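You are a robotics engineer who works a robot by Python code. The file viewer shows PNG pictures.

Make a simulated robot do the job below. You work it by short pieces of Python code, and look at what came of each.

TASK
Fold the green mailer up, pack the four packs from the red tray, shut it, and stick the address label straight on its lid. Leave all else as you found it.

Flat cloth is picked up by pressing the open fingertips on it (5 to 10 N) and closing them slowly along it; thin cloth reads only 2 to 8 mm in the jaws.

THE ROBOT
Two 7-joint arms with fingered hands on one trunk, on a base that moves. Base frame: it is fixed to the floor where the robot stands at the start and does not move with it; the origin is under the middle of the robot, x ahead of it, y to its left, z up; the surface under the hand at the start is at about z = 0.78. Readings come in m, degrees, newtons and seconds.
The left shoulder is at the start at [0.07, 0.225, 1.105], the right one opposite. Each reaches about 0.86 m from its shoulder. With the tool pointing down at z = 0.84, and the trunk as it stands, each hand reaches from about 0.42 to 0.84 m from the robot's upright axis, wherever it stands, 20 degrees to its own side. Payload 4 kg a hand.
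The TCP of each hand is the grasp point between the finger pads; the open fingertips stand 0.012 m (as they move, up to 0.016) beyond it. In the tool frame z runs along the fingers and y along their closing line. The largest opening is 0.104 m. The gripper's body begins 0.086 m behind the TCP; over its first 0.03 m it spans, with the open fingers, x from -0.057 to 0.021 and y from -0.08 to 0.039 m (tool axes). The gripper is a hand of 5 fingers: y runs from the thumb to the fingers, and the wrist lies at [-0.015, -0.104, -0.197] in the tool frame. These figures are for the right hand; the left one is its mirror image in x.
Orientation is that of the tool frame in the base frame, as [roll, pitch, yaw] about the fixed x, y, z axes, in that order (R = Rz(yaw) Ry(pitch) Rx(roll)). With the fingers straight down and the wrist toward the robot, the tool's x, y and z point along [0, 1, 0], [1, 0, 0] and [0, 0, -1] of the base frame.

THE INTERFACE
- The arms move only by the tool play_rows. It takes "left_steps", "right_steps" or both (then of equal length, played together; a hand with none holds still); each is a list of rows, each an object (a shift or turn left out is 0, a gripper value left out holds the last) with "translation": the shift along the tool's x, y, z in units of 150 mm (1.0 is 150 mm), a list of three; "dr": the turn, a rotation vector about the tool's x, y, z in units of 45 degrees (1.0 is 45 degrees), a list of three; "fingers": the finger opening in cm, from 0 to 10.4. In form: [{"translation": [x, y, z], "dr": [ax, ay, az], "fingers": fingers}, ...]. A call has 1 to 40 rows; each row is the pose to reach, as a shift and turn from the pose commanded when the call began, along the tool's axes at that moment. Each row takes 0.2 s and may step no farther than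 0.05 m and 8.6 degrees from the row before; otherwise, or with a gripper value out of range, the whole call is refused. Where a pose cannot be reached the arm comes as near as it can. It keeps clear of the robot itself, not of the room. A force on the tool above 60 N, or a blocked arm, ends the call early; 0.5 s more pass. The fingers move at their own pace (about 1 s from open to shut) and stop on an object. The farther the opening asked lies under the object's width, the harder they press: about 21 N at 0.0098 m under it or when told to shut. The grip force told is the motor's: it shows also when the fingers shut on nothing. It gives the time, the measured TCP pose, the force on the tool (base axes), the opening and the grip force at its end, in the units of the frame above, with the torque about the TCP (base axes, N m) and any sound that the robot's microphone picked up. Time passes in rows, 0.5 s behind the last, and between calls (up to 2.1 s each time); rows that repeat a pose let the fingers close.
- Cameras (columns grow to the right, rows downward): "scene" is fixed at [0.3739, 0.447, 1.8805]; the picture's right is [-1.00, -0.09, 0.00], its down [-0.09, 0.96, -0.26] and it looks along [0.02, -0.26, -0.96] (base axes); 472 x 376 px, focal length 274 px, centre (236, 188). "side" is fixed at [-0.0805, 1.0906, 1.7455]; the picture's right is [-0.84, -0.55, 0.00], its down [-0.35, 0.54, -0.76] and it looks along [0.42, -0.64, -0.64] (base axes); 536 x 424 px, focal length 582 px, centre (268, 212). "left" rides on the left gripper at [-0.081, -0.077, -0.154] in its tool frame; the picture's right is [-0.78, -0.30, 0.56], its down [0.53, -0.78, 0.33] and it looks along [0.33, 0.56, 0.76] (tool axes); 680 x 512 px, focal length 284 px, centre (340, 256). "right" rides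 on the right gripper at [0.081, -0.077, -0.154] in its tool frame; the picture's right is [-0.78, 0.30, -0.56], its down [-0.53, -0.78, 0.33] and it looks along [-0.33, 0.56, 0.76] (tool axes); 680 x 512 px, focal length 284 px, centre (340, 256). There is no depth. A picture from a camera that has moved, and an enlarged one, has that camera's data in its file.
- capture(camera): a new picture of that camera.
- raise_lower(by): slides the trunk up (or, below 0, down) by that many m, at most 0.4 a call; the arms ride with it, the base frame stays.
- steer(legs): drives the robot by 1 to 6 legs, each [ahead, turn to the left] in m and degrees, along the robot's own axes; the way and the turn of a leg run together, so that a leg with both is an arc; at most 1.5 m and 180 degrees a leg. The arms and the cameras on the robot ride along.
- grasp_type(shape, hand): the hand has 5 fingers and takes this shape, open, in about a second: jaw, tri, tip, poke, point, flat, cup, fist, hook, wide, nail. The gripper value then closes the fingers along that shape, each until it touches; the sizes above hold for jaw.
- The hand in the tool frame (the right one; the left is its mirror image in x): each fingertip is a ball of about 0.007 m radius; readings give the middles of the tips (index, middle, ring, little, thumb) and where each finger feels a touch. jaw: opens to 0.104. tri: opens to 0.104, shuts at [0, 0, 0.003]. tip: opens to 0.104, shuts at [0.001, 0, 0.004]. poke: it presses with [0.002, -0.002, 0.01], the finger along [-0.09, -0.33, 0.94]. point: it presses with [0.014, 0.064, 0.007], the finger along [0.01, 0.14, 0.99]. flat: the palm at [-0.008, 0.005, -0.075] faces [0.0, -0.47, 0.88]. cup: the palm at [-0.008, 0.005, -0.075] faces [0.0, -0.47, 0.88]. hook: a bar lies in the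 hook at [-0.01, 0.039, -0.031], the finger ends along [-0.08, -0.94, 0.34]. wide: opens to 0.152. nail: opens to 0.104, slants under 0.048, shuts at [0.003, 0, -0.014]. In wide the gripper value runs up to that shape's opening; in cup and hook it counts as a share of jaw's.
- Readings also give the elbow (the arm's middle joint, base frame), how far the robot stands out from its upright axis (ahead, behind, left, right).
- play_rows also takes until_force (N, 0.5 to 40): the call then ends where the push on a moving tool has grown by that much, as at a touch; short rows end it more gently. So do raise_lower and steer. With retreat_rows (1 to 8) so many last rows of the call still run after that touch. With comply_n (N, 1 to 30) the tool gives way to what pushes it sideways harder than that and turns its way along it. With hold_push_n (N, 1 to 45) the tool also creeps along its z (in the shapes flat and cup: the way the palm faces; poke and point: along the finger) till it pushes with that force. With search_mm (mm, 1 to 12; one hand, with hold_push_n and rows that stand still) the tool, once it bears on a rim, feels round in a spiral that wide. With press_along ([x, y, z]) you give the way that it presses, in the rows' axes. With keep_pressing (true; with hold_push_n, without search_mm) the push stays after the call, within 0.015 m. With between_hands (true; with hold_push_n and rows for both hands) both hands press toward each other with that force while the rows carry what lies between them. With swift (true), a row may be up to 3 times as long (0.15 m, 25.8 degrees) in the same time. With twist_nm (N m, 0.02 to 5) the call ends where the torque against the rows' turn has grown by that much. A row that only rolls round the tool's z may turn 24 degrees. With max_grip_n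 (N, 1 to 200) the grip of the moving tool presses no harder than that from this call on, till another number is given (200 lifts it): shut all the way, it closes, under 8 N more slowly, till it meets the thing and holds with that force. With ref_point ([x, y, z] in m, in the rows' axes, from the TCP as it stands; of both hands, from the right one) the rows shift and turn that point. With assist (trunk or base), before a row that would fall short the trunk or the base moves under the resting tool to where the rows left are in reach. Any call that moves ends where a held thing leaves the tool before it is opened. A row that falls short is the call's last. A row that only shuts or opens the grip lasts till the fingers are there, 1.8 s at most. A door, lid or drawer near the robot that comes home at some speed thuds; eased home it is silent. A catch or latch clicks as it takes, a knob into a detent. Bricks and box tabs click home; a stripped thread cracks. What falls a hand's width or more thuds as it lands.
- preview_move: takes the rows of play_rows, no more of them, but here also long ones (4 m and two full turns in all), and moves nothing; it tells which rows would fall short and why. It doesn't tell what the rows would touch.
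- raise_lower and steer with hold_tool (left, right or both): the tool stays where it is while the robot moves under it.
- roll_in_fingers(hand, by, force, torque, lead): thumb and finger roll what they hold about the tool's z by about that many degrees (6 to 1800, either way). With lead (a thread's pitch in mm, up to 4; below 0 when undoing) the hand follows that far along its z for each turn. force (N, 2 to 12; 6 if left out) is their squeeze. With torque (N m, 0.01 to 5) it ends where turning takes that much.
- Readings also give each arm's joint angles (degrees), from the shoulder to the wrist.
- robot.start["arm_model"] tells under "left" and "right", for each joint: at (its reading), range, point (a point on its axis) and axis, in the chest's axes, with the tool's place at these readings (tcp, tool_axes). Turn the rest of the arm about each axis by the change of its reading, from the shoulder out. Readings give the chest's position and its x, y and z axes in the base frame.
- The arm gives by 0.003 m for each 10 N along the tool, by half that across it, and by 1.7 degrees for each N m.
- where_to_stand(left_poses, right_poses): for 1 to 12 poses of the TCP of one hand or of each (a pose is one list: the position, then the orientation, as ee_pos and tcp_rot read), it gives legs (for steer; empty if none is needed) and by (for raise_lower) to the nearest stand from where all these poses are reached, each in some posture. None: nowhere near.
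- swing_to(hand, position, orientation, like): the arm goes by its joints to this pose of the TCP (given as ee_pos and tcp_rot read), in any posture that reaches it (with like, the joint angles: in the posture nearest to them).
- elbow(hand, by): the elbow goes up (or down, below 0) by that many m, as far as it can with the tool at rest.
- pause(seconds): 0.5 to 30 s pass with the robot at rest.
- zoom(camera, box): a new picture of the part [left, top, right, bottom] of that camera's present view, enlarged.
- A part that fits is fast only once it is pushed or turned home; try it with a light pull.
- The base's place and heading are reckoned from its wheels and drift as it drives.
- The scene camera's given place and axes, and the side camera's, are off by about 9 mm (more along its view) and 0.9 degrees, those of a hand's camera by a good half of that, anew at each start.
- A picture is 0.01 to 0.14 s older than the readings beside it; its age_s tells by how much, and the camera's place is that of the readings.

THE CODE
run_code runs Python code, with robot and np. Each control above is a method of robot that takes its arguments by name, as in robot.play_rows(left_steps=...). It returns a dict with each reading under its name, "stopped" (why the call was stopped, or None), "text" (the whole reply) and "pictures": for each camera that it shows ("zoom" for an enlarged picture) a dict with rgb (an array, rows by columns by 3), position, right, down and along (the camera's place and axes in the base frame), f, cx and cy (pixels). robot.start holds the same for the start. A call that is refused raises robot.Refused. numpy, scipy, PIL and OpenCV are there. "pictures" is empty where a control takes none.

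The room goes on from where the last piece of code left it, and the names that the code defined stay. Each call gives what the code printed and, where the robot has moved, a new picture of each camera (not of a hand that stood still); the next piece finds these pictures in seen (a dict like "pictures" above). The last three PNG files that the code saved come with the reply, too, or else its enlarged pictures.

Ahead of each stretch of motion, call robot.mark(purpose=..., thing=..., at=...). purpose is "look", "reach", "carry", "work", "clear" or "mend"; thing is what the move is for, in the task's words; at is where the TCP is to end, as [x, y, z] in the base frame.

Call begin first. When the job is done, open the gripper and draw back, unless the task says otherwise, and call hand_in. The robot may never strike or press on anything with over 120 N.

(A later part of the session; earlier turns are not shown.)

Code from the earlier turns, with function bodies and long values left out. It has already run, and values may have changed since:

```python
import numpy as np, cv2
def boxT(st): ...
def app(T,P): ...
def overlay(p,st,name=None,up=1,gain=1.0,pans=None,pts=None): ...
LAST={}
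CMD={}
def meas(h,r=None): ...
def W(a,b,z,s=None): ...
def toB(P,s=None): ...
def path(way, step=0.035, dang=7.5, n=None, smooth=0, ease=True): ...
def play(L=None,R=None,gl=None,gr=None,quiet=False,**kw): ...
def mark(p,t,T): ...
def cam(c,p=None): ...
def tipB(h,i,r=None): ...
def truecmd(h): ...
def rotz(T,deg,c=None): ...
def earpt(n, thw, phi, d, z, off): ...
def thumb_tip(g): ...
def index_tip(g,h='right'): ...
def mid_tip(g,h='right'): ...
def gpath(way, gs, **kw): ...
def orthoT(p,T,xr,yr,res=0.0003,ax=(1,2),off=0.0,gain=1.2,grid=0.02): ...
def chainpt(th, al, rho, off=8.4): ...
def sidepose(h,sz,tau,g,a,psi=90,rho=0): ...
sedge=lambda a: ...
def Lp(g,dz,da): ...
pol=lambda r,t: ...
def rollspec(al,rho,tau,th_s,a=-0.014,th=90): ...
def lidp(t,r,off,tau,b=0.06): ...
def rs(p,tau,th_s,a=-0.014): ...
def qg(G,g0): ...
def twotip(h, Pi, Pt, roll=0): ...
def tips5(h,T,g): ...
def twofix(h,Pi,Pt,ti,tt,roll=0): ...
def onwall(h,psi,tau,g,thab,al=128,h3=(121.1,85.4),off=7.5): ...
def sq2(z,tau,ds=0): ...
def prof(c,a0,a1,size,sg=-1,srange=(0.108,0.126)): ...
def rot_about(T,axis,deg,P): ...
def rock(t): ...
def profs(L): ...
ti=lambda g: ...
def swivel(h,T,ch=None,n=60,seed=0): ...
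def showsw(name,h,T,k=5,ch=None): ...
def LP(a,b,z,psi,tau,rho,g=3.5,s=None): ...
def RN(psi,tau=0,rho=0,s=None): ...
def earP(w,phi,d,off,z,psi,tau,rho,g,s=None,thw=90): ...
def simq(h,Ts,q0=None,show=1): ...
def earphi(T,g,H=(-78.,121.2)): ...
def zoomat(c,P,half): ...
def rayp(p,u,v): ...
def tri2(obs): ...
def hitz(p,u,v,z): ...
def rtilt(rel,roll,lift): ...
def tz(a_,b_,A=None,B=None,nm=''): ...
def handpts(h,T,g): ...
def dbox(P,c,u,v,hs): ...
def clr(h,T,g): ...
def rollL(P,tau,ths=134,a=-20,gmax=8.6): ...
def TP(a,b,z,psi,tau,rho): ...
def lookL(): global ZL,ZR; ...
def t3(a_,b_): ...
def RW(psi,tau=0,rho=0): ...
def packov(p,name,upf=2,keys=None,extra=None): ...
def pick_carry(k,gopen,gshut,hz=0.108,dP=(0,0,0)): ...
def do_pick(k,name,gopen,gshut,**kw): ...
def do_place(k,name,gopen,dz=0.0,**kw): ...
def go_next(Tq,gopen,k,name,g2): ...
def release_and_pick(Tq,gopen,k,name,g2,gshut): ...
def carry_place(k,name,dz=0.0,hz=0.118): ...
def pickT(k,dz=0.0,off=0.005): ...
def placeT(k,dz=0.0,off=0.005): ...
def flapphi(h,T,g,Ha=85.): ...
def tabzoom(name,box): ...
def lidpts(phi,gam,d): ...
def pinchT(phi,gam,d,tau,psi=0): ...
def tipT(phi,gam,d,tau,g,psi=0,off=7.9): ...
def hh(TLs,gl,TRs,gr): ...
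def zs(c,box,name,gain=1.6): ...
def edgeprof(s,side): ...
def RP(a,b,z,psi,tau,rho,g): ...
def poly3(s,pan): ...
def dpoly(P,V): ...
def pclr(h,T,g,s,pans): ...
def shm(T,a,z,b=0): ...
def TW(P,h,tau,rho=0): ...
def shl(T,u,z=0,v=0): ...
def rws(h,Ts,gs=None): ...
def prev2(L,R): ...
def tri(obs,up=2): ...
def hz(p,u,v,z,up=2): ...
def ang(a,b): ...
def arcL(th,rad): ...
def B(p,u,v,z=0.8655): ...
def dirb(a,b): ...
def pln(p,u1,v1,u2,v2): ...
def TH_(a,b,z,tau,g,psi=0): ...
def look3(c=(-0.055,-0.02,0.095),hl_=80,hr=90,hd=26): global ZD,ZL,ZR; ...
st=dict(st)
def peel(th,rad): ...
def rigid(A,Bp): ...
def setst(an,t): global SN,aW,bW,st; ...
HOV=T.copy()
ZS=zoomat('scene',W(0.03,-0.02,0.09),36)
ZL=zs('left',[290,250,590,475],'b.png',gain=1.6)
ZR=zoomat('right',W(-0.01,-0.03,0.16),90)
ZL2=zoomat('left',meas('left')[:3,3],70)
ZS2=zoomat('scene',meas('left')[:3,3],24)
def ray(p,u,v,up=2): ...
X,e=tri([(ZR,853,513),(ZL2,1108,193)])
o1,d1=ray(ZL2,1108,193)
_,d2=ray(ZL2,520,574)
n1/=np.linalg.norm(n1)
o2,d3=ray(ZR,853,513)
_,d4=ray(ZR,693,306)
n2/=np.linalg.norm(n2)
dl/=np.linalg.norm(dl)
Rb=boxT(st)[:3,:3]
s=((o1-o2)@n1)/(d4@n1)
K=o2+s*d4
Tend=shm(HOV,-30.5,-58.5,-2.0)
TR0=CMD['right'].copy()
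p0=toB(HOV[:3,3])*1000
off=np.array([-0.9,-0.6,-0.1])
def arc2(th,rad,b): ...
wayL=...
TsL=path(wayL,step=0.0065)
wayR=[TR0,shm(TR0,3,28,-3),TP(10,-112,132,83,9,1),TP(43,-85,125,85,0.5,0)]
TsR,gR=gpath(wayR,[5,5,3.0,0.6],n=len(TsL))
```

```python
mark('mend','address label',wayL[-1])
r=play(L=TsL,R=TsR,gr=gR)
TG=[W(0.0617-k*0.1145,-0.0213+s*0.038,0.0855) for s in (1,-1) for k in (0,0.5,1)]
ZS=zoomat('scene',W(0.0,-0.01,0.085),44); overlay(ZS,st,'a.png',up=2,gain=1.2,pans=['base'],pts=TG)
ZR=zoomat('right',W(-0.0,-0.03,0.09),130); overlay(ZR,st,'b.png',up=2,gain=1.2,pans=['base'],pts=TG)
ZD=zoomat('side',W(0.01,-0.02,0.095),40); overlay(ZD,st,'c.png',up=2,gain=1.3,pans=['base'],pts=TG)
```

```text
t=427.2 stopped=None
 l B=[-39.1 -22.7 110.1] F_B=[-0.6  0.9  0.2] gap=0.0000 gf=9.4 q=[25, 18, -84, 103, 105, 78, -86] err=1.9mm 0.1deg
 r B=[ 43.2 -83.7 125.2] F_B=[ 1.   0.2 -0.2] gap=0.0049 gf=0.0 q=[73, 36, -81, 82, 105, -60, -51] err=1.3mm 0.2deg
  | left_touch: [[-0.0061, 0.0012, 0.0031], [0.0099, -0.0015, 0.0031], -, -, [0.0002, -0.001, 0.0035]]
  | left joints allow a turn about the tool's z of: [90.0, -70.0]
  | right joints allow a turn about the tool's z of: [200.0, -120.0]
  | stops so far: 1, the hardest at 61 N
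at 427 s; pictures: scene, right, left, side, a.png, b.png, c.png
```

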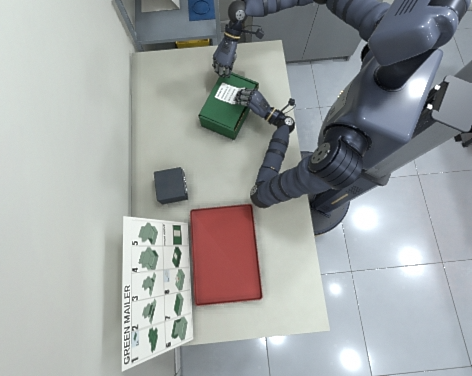

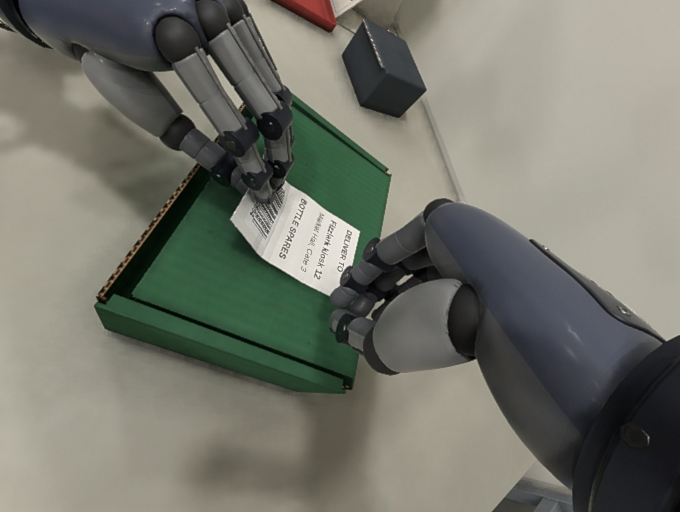

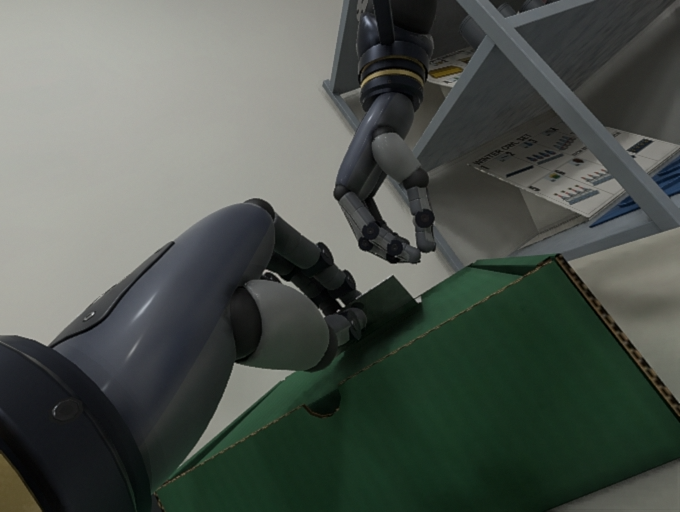

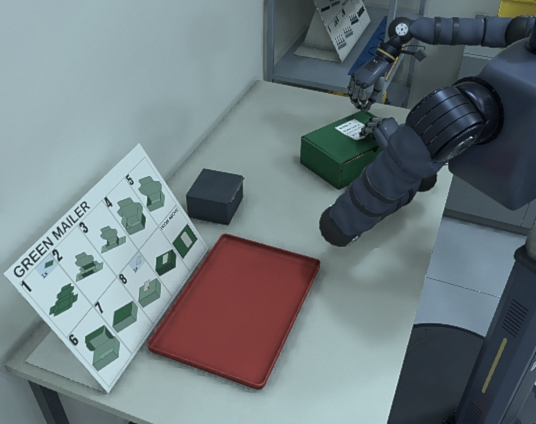

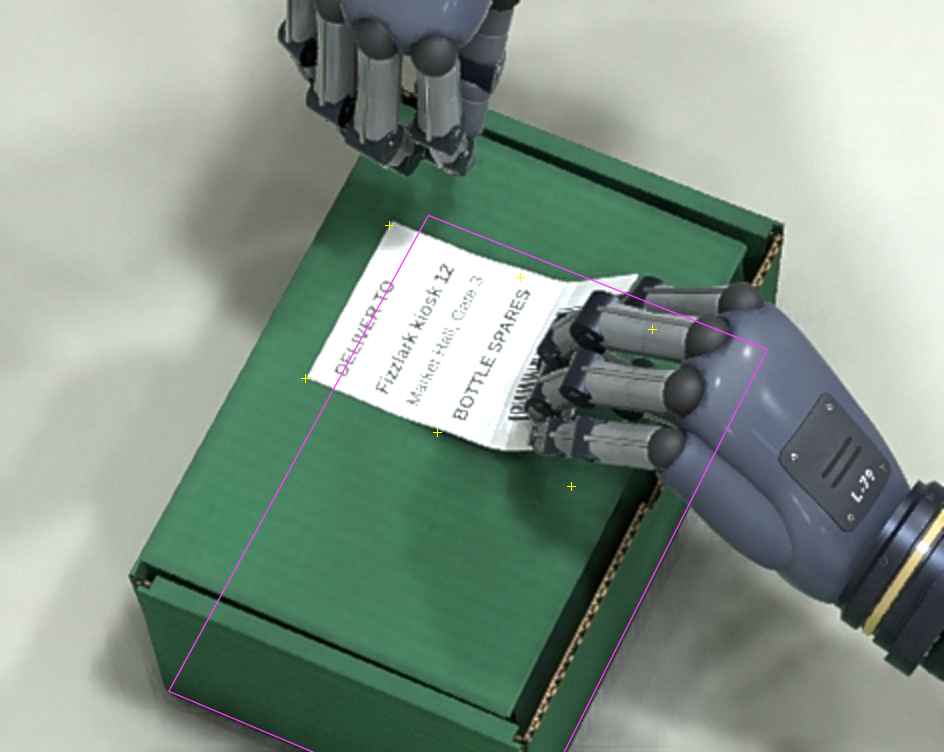

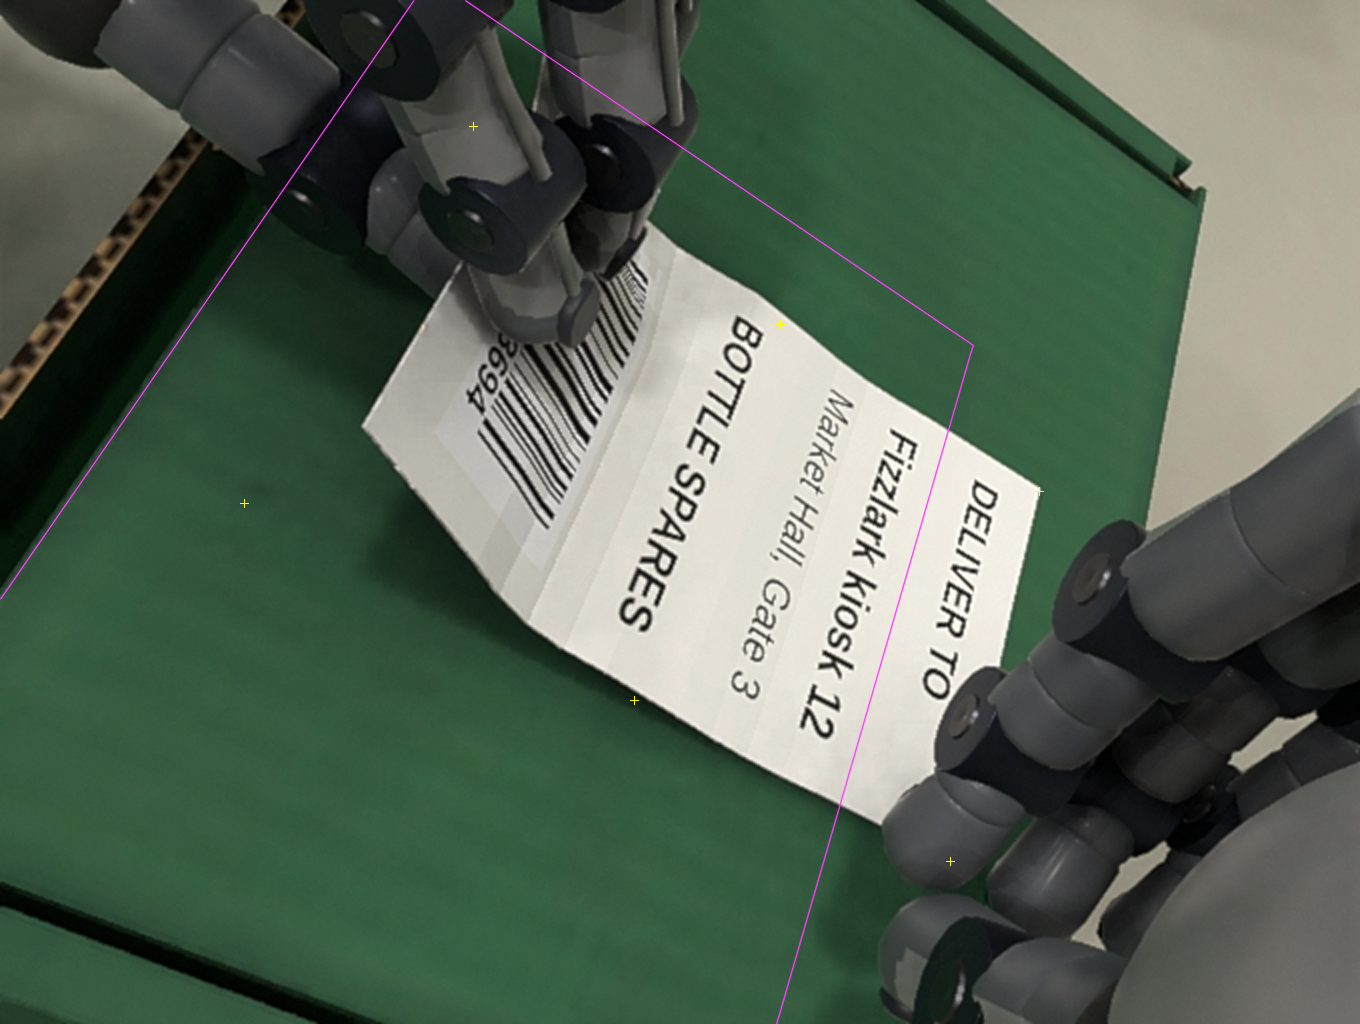

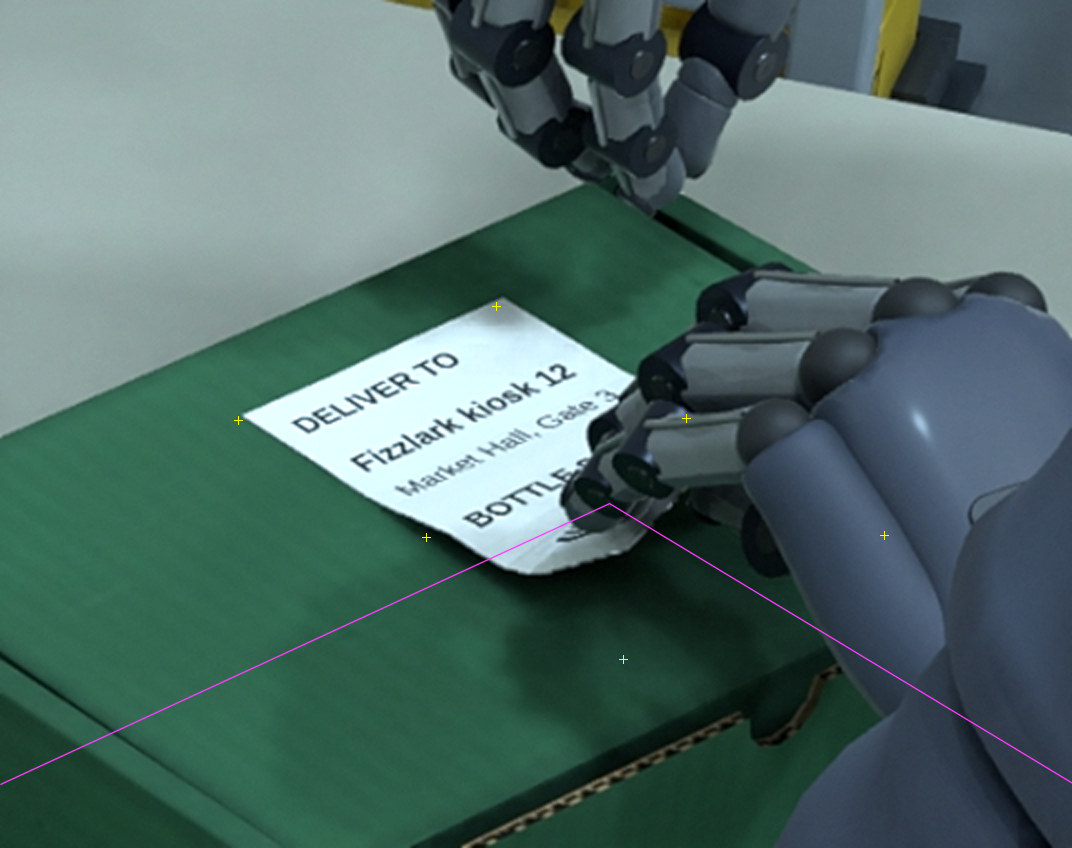

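```python
P={k:B(ZS,u,v,0.8655) for k,(u,v) in {'labL':(307,377),'labR':(393,221),'FL':(523,742),'FR':(783,225),'BLo':(130,577),'lidBL':(142,560),'lidFL':(512,716),'lidFR':(746,245),'lidBack':(359,158)}.items()}
for k in P: print(k,np.round(P[k],1))
for nm,o in (('farL',[(ZS,307,377),(ZD,243,415),(ZR,1040,488)]),('farR',[(ZS,393,221),(ZD,503,297)])):
    X,e=tri(o); print(nm,np.round(toB(X)*1000,1),e)
for (u,v) in [(1040,488),(1003,665),(1206,190),(1149,522),(880,826),(760,766),(950,433)]: print((u,v),np.round(B(ZR,u,v,0.8658),1))
```

```text
labL [61.3 15.8 85.5]
labR [ 61.2 -61.7  85.5]
FL [-81.4 122.7  85.5]
FR [ -80.3 -124.    85.5]
BLo [ 84.8 122.3  85.5]
lidBL [ 83.9 113.9  85.5]
lidFL [-73.  114.7  85.5]
lidFR [ -70.6 -109.6   85.5]
lidBack [ 86.1 -82.4  85.5]
farL [60.9 16.4 86.9] [0.2, 0.2, 0.1]
farR [ 60.1 -59.5  88.7] [0.2, 0.2]
(1040, 488) [61.5 17.3 85.8]
(1003, 665) [ 62.5 -21.6  85.8]
(1206, 190) [ 86.  122.2  85.8]
(1149, 522) [87.2 25.3 85.8]
(880, 826) [ 47.8 -59.5  85.8]
(760, 766) [ 25.8 -59.7  85.8]
(950, 433) [40.7 16.6 85.8]
at 427 s; pictures: none, as the robot has not moved
```

```python
def RPr(a,z=101,b=-25.0): return TP(a,b,z,87,0.5,0)
Ts=path([CMD['right'],TP(43,-45,116,86,0.5,0),RPr(43,108),RPr(43,100.5)],step=0.02,smooth=1); print(len(Ts))
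mark('work','address label',RPr(43,97))
r=play(R=Ts,gr=0.6)
r=play(R=[CMD['right']]*5,gr=0.6,hold_push_n=12,keep_pressing=True)
print(r['right_touch'],r['right_fingertips'])
ZS=zoomat('scene',W(0.0,-0.01,0.085),44); overlay(ZS,st,'a.png',up=2,gain=1.2,pans=['base'],pts=TG)
ZR=zoomat('right',W(0.02,-0.02,0.09),130); overlay(ZR,st,'b.png',up=2,gain=1.2,pans=['base'],pts=TG)
ZD=zoomat('side',W(0.01,-0.02,0.095),40); overlay(ZD,st,'c.png',up=2,gain=1.3,pans=['base'],pts=TG)
```

```text
5
t=428.6 stopped=None
 l B=[-40.1 -23.1 111.5] F_B=[-0.7  0.4 -0.5] gap=0.0000 gf=10.1 q=[25, 18, -85, 103, 105, 78, -86] err=0.7mm 0.1deg
 r B=[ 42.5 -25.4 101. ] F_B=[-0.8 -0.4 -0.1] gap=0.0053 gf=0.1 q=[72, 27, -84, 77, 102, -57, -50] err=0.8mm 0.2deg
  | left_touch: [[-0.0058, 0.0004, 0.003], [0.0103, -0.002, 0.0031], -, -, [0.0012, -0.001, 0.0027]]
  | right joints allow a turn about the tool's z of: [210.0, -110.0]
  | stops so far: 1, the hardest at 61 N
t=429.7 stopped=None
 l B=[-41.9 -22.9 111.9] F_B=[ 0.3 -0.4 -0.3] gap=0.0000 gf=10.2 q=[25, 18, -85, 103, 105, 78, -86] err=1.5mm 0.1deg
 r B=[ 43.3 -24.5  97.5] F_B=[-0.6 -1.8 12.4] gap=0.0065 gf=0.1 q=[71, 27, -83, 77, 102, -57, -50] err=0.0mm 0.0deg
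  | left_mean force: [0.05, -0.25, 0.01]
  | left_touch: [[-0.006, -0.0004, 0.0029], [0.0104, -0.0018, 0.004], -, -, [0.0008, -0.0005, 0.0031]]
  | right_mean force: [-0.7, -1.02, 8.17]
  | right_still pressing with: 12
  | right_touch: [-, [-0.0102, 0.0076, 0.0124], -, -, [0.0035, -0.0142, 0.012]]
  | right joints allow a turn about the tool's z of: [210.0, -90.0]
  | stops so far: 1, the hardest at 61 N
[None, [-0.0102, 0.0076, 0.0124], None, None, [0.0035, -0.0142, 0.012]] [[0.0057, 0.0097, 0.0046], [-0.0105, 0.01, 0.0045], [-0.0264, 0.0101, -0.0004], [-0.0426, 0.0129, -0.0119], [0.0, -0.0104, 0.0029]]
at 430 s; pictures: scene, right, side, a.png, b.png, c.png
```

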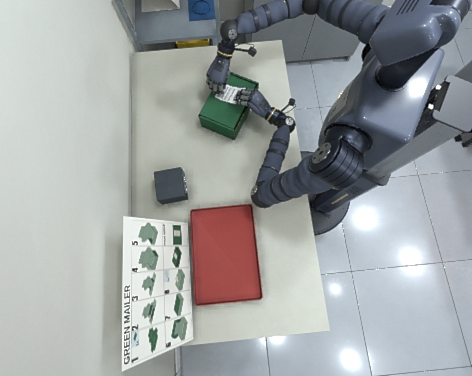

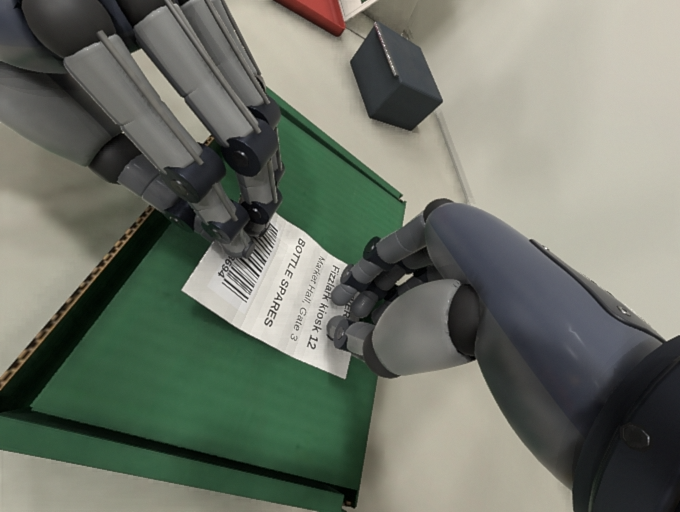

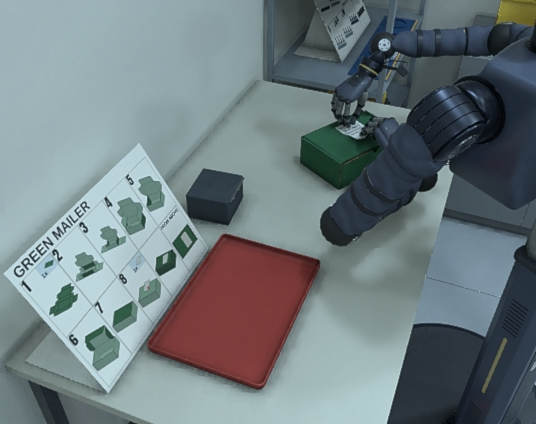

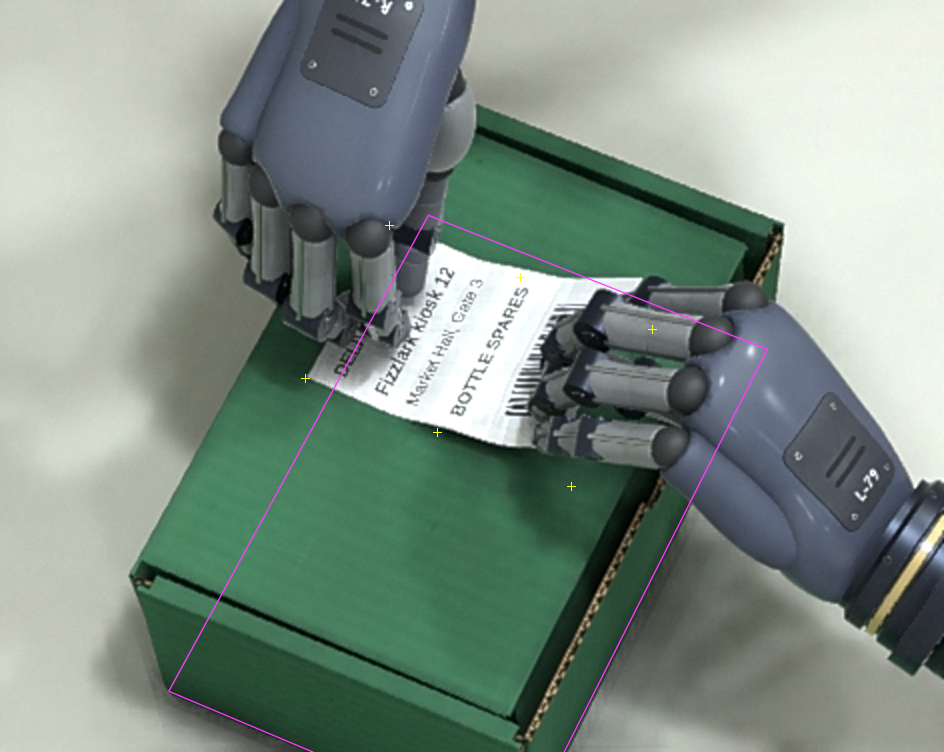

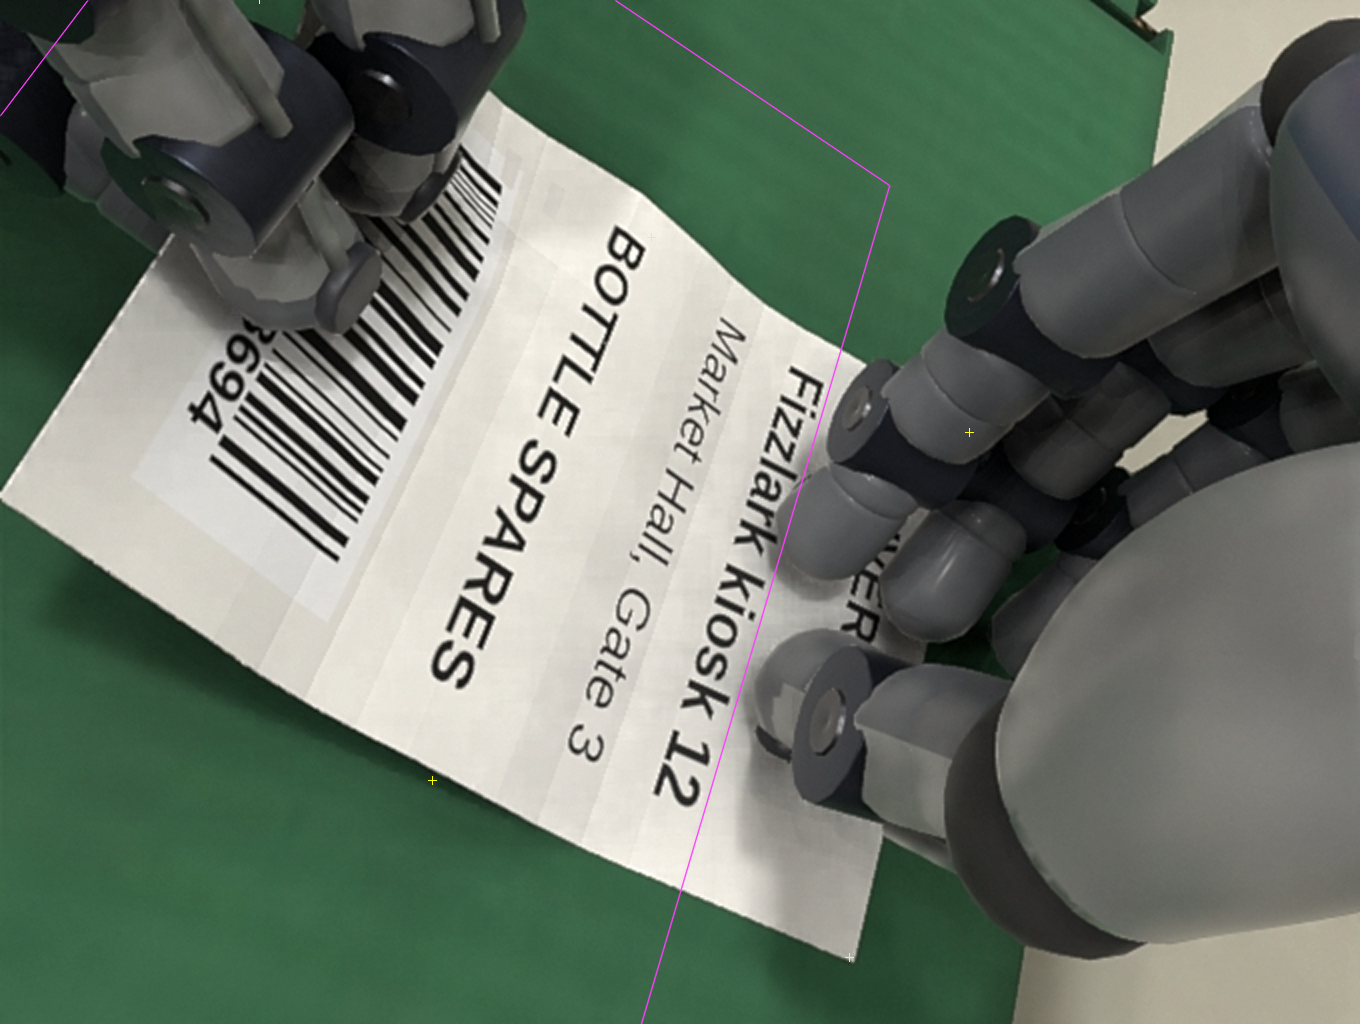

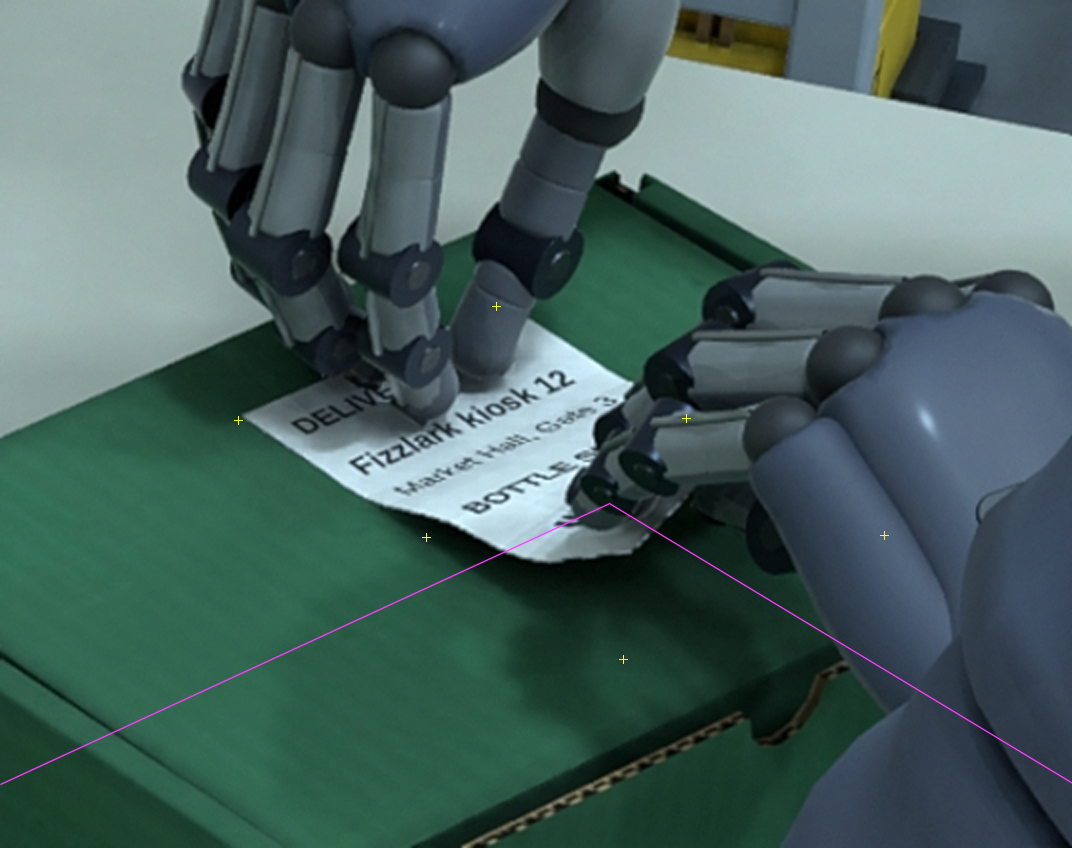

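```python
CMD['right']=truecmd('right')
r=play(R=[CMD['right']]*7,gr=[1.2,1.9,2.6,3.3,3.8,3.8,3.8],hold_push_n=12,keep_pressing=True)
print(r['right_touch'],r['right_fingertips'])
def look4(hs=44):
    global ZS,ZR,ZD
    ZS=zoomat('scene',W(0.0,-0.01,0.085),hs); overlay(ZS,st,'a.png',up=2,gain=1.2,pans=['base'],pts=TG)
    ZR=cam('right'); overlay(ZR,st,'b.png',up=2,gain=1.2,pans=['base'],pts=TG)
    ZD=zoomat('side',W(0.01,-0.02,0.095),40); overlay(ZD,st,'c.png',up=2,gain=1.3,pans=['base'],pts=TG)
look4()
```

```text
t=432.2 stopped=None
 l B=[-41.9 -22.6 112. ] F_B=[-0.2 -0.7 -0.3] gap=0.0000 gf=10.4 q=[25, 18, -85, 103, 105, 78, -86] err=1.5mm 0.2deg
 r B=[ 43.9 -21.6  95.1] F_B=[-1.2  1.1  8.1] gap=0.0310 gf=0.1 q=[71, 27, -83, 76, 102, -57, -50] err=0.0mm 0.0deg
  | left_mean force: [0.12, -0.85, -0.08]
  | left_touch: [[-0.0057, 0.0001, 0.0016], [0.0105, -0.0028, 0.0039], -, -, [0.0, -0.0011, 0.004]]
  | right_mean force: [0.29, 1.39, 11.29]
  | right_still pressing with: 12
  | right_touch: [[0.0091, 0.0211, 0.0111], [-0.0155, 0.0192, 0.0104], -, -, -]
  | right joints allow a turn about the tool's z of: [210.0, -90.0]
  | stops so far: 1, the hardest at 61 N
[[0.0091, 0.0211, 0.0111], [-0.0155, 0.0192, 0.0104], None, None, None] [[0.0058, 0.0205, 0.003], [-0.012, 0.0213, 0.0023], [-0.0269, 0.0256, 0.0], [-0.0423, 0.0292, -0.0116], [0.001, -0.0098, -0.0011]]
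at 432 s; pictures: scene, right, side, a.png, b.png, c.png
```

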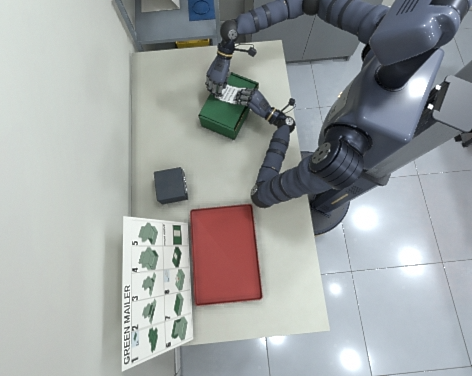

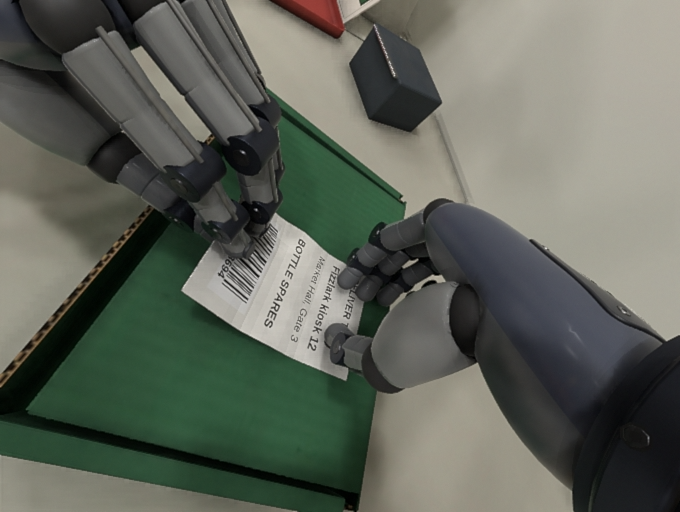

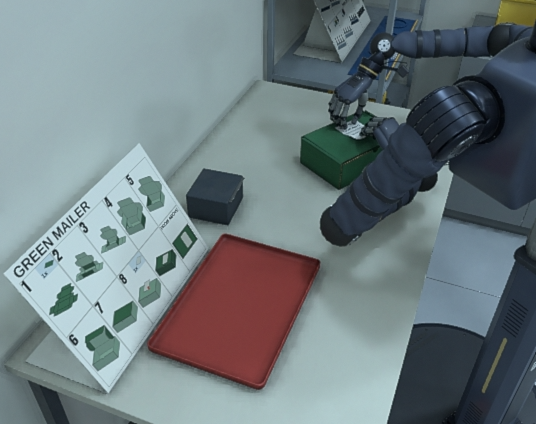

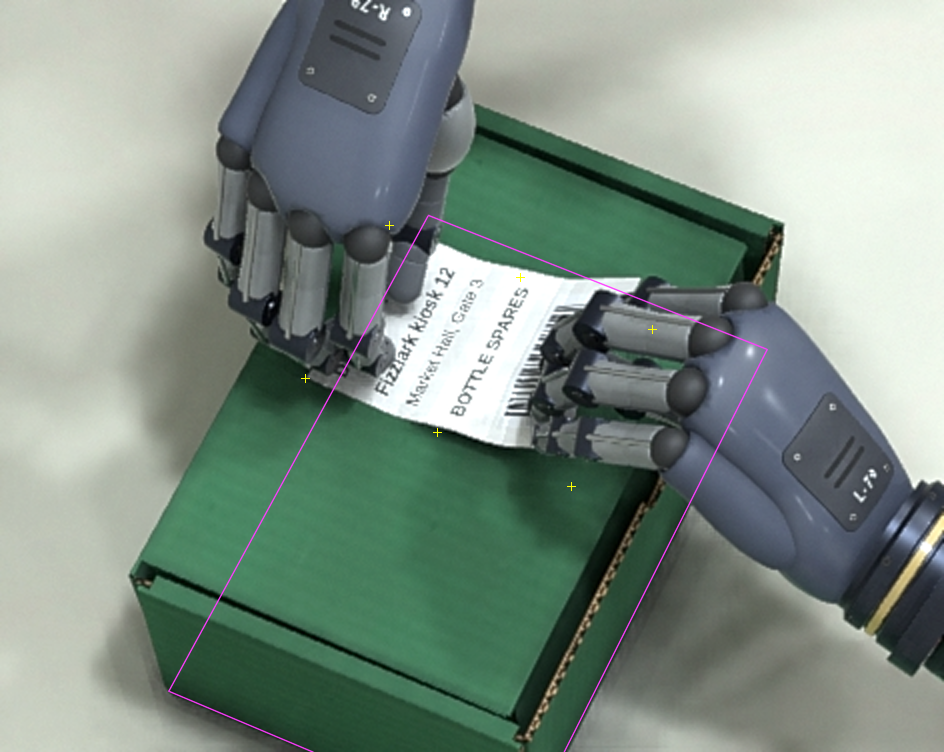

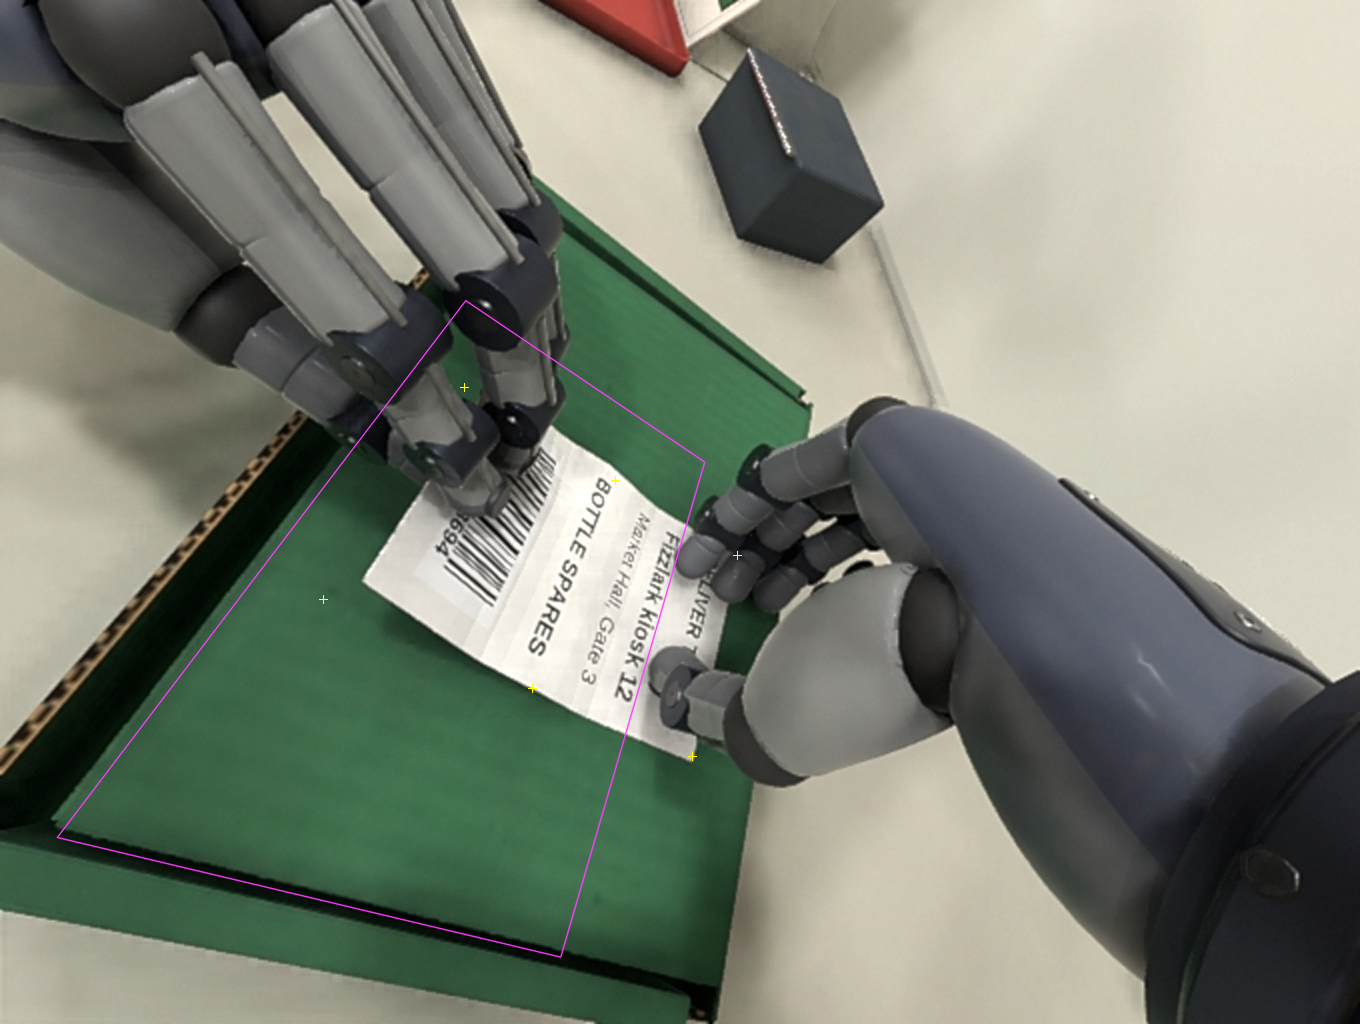

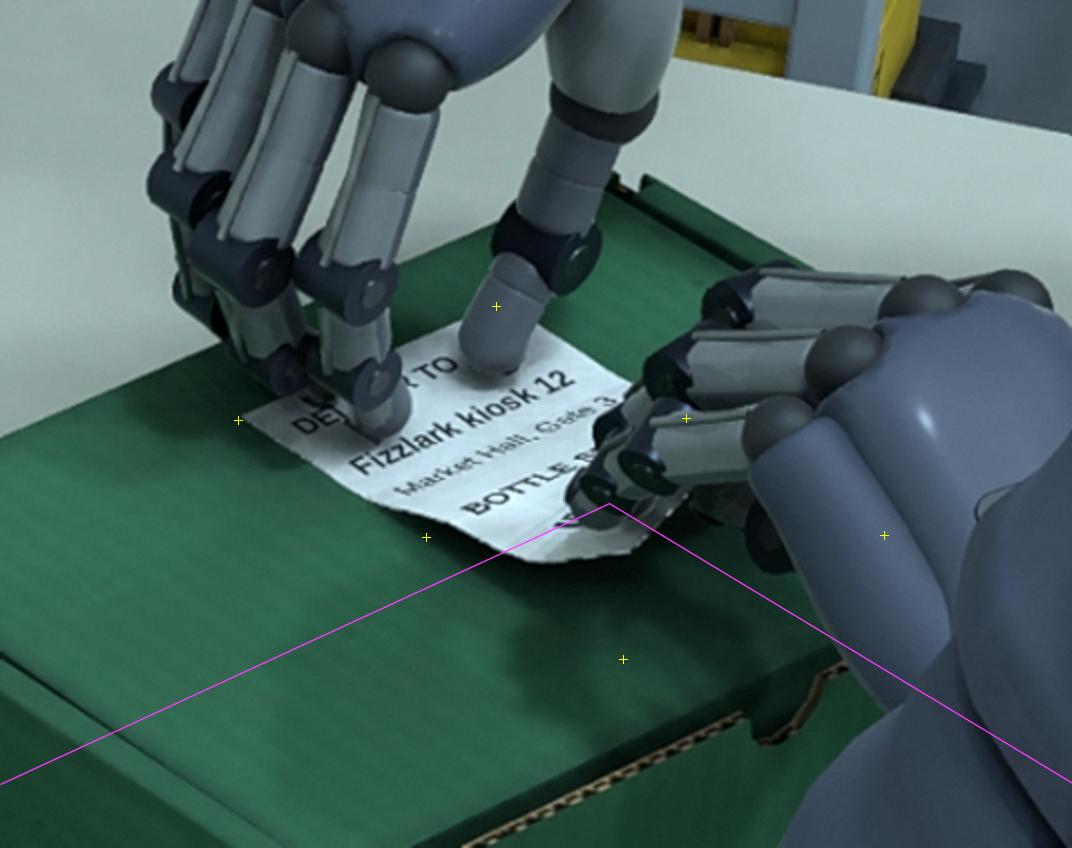

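```python
CMD['right']=truecmd('right'); T0=CMD['right'].copy(); pc=toB(T0[:3,3])*1000; print(np.round(pc,1))
def dabrows(a,b,z,g,g0,up=107,n=4,hold=3):
    T0=CMD['right']; p=toB(T0[:3,3])*1000
    A=shm(T0,0,100.5-p[2]); A2=shm(T0,(a-p[0])*0.1,up-p[2],(b-p[1])*0.1)
    mid=path([A2,RPr(a,up,b)],n=n,ease=False)
    Ts=[A,A2]+mid+[RPr(a,100,b),RPr(a,(100+z)/2,b)]+[RPr(a,z,b)]*hold
    gs=[g0,g0]+[g]*(len(Ts)-2)
    return Ts,gs
Ts,gs=dabrows(15,-18.3,93.0,0.6,3.8,up=110,n=4)
TL=shm(CMD['left'],2.0,-1.5)
TsL=path([CMD['left'],TL],n=4,ease=False)
for T,g in zip(Ts,gs): print(np.round(toB(T[:3,3])*1000,1),g)
```

```text
[ 43.1 -24.8  89. ]
[ 43.1 -24.8 100.5] 3.8
[ 40.3 -24.1 110. ] 3.8
[ 34.  -22.7 110. ] 0.6
[ 27.7 -21.2 110. ] 0.6
[ 21.3 -19.8 110. ] 0.6
[ 15.  -18.3 110. ] 0.6
[ 15.  -18.3 100. ] 0.6
[ 15.  -18.3  96.5] 0.6
[ 15.  -18.3  93. ] 0.6
[ 15.  -18.3  93. ] 0.6
[ 15.  -18.3  93. ] 0.6
at 432 s; pictures: scene, side
```

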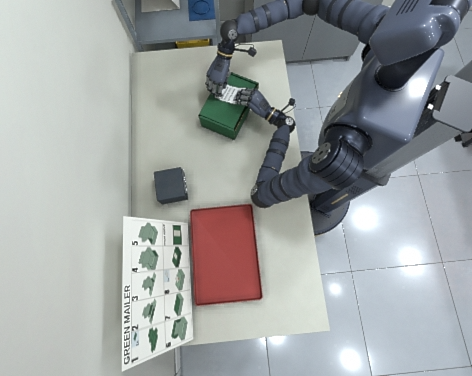

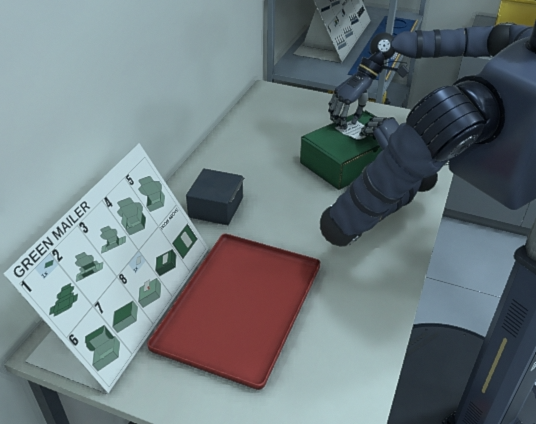

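```python
Ts,gs=dabrows(16,-30.5,92.5,1.0,3.8,up=110,n=4)
mark('work','address label',RPr(16,97,-30.5))
r=play(L=TsL,R=Ts,gr=gs)
print(r['right_touch'],r['right_fingertips'])
look4()
```

```text
t=435.1 stopped=None
 l B=[-37.8 -21.9 108.7] F_B=[ 1.7 -0.4 -3.4] gap=0.0000 gf=10.1 q=[25, 18, -84, 102, 105, 78, -86] err=1.5mm 0.0deg
 r B=[ 15.8 -30.3  96.1] F_B=[-0.2 -0.6  8.5] gap=0.0110 gf=0.1 q=[70, 31, -83, 85, 99, -56, -45] err=3.6mm 0.1deg
  | left_mean force: [2.08, -0.73, -3.31]
  | left_touch: [[-0.0061, 0.0002, 0.0019], [0.0108, -0.0018, 0.0016], [0.0265, -0.0043, -0.001], -, [0.0014, -0.0024, 0.0049]]
  | right_mean force: [-1.11, -0.35, 8.85]
  | right_touch: [[0.0093, 0.0125, 0.0121], -, -, -, [0.0035, -0.0163, 0.0126]]
  | left joints allow a turn about the tool's z of: [90.0, -70.0]
  | right joints allow a turn about the tool's z of: [200.0, -130.0]
  | stops so far: 1, the hardest at 61 N
[[0.0093, 0.0125, 0.0121], None, None, None, [0.0035, -0.0163, 0.0126]] [[0.0049, 0.0122, 0.004], [-0.0111, 0.0125, 0.0044], [-0.0262, 0.0125, -0.0005], [-0.0416, 0.0151, -0.0122], [0.0011, -0.0122, 0.0029]]
at 435 s; pictures: scene, right, left, side, a.png, b.png, c.png
```

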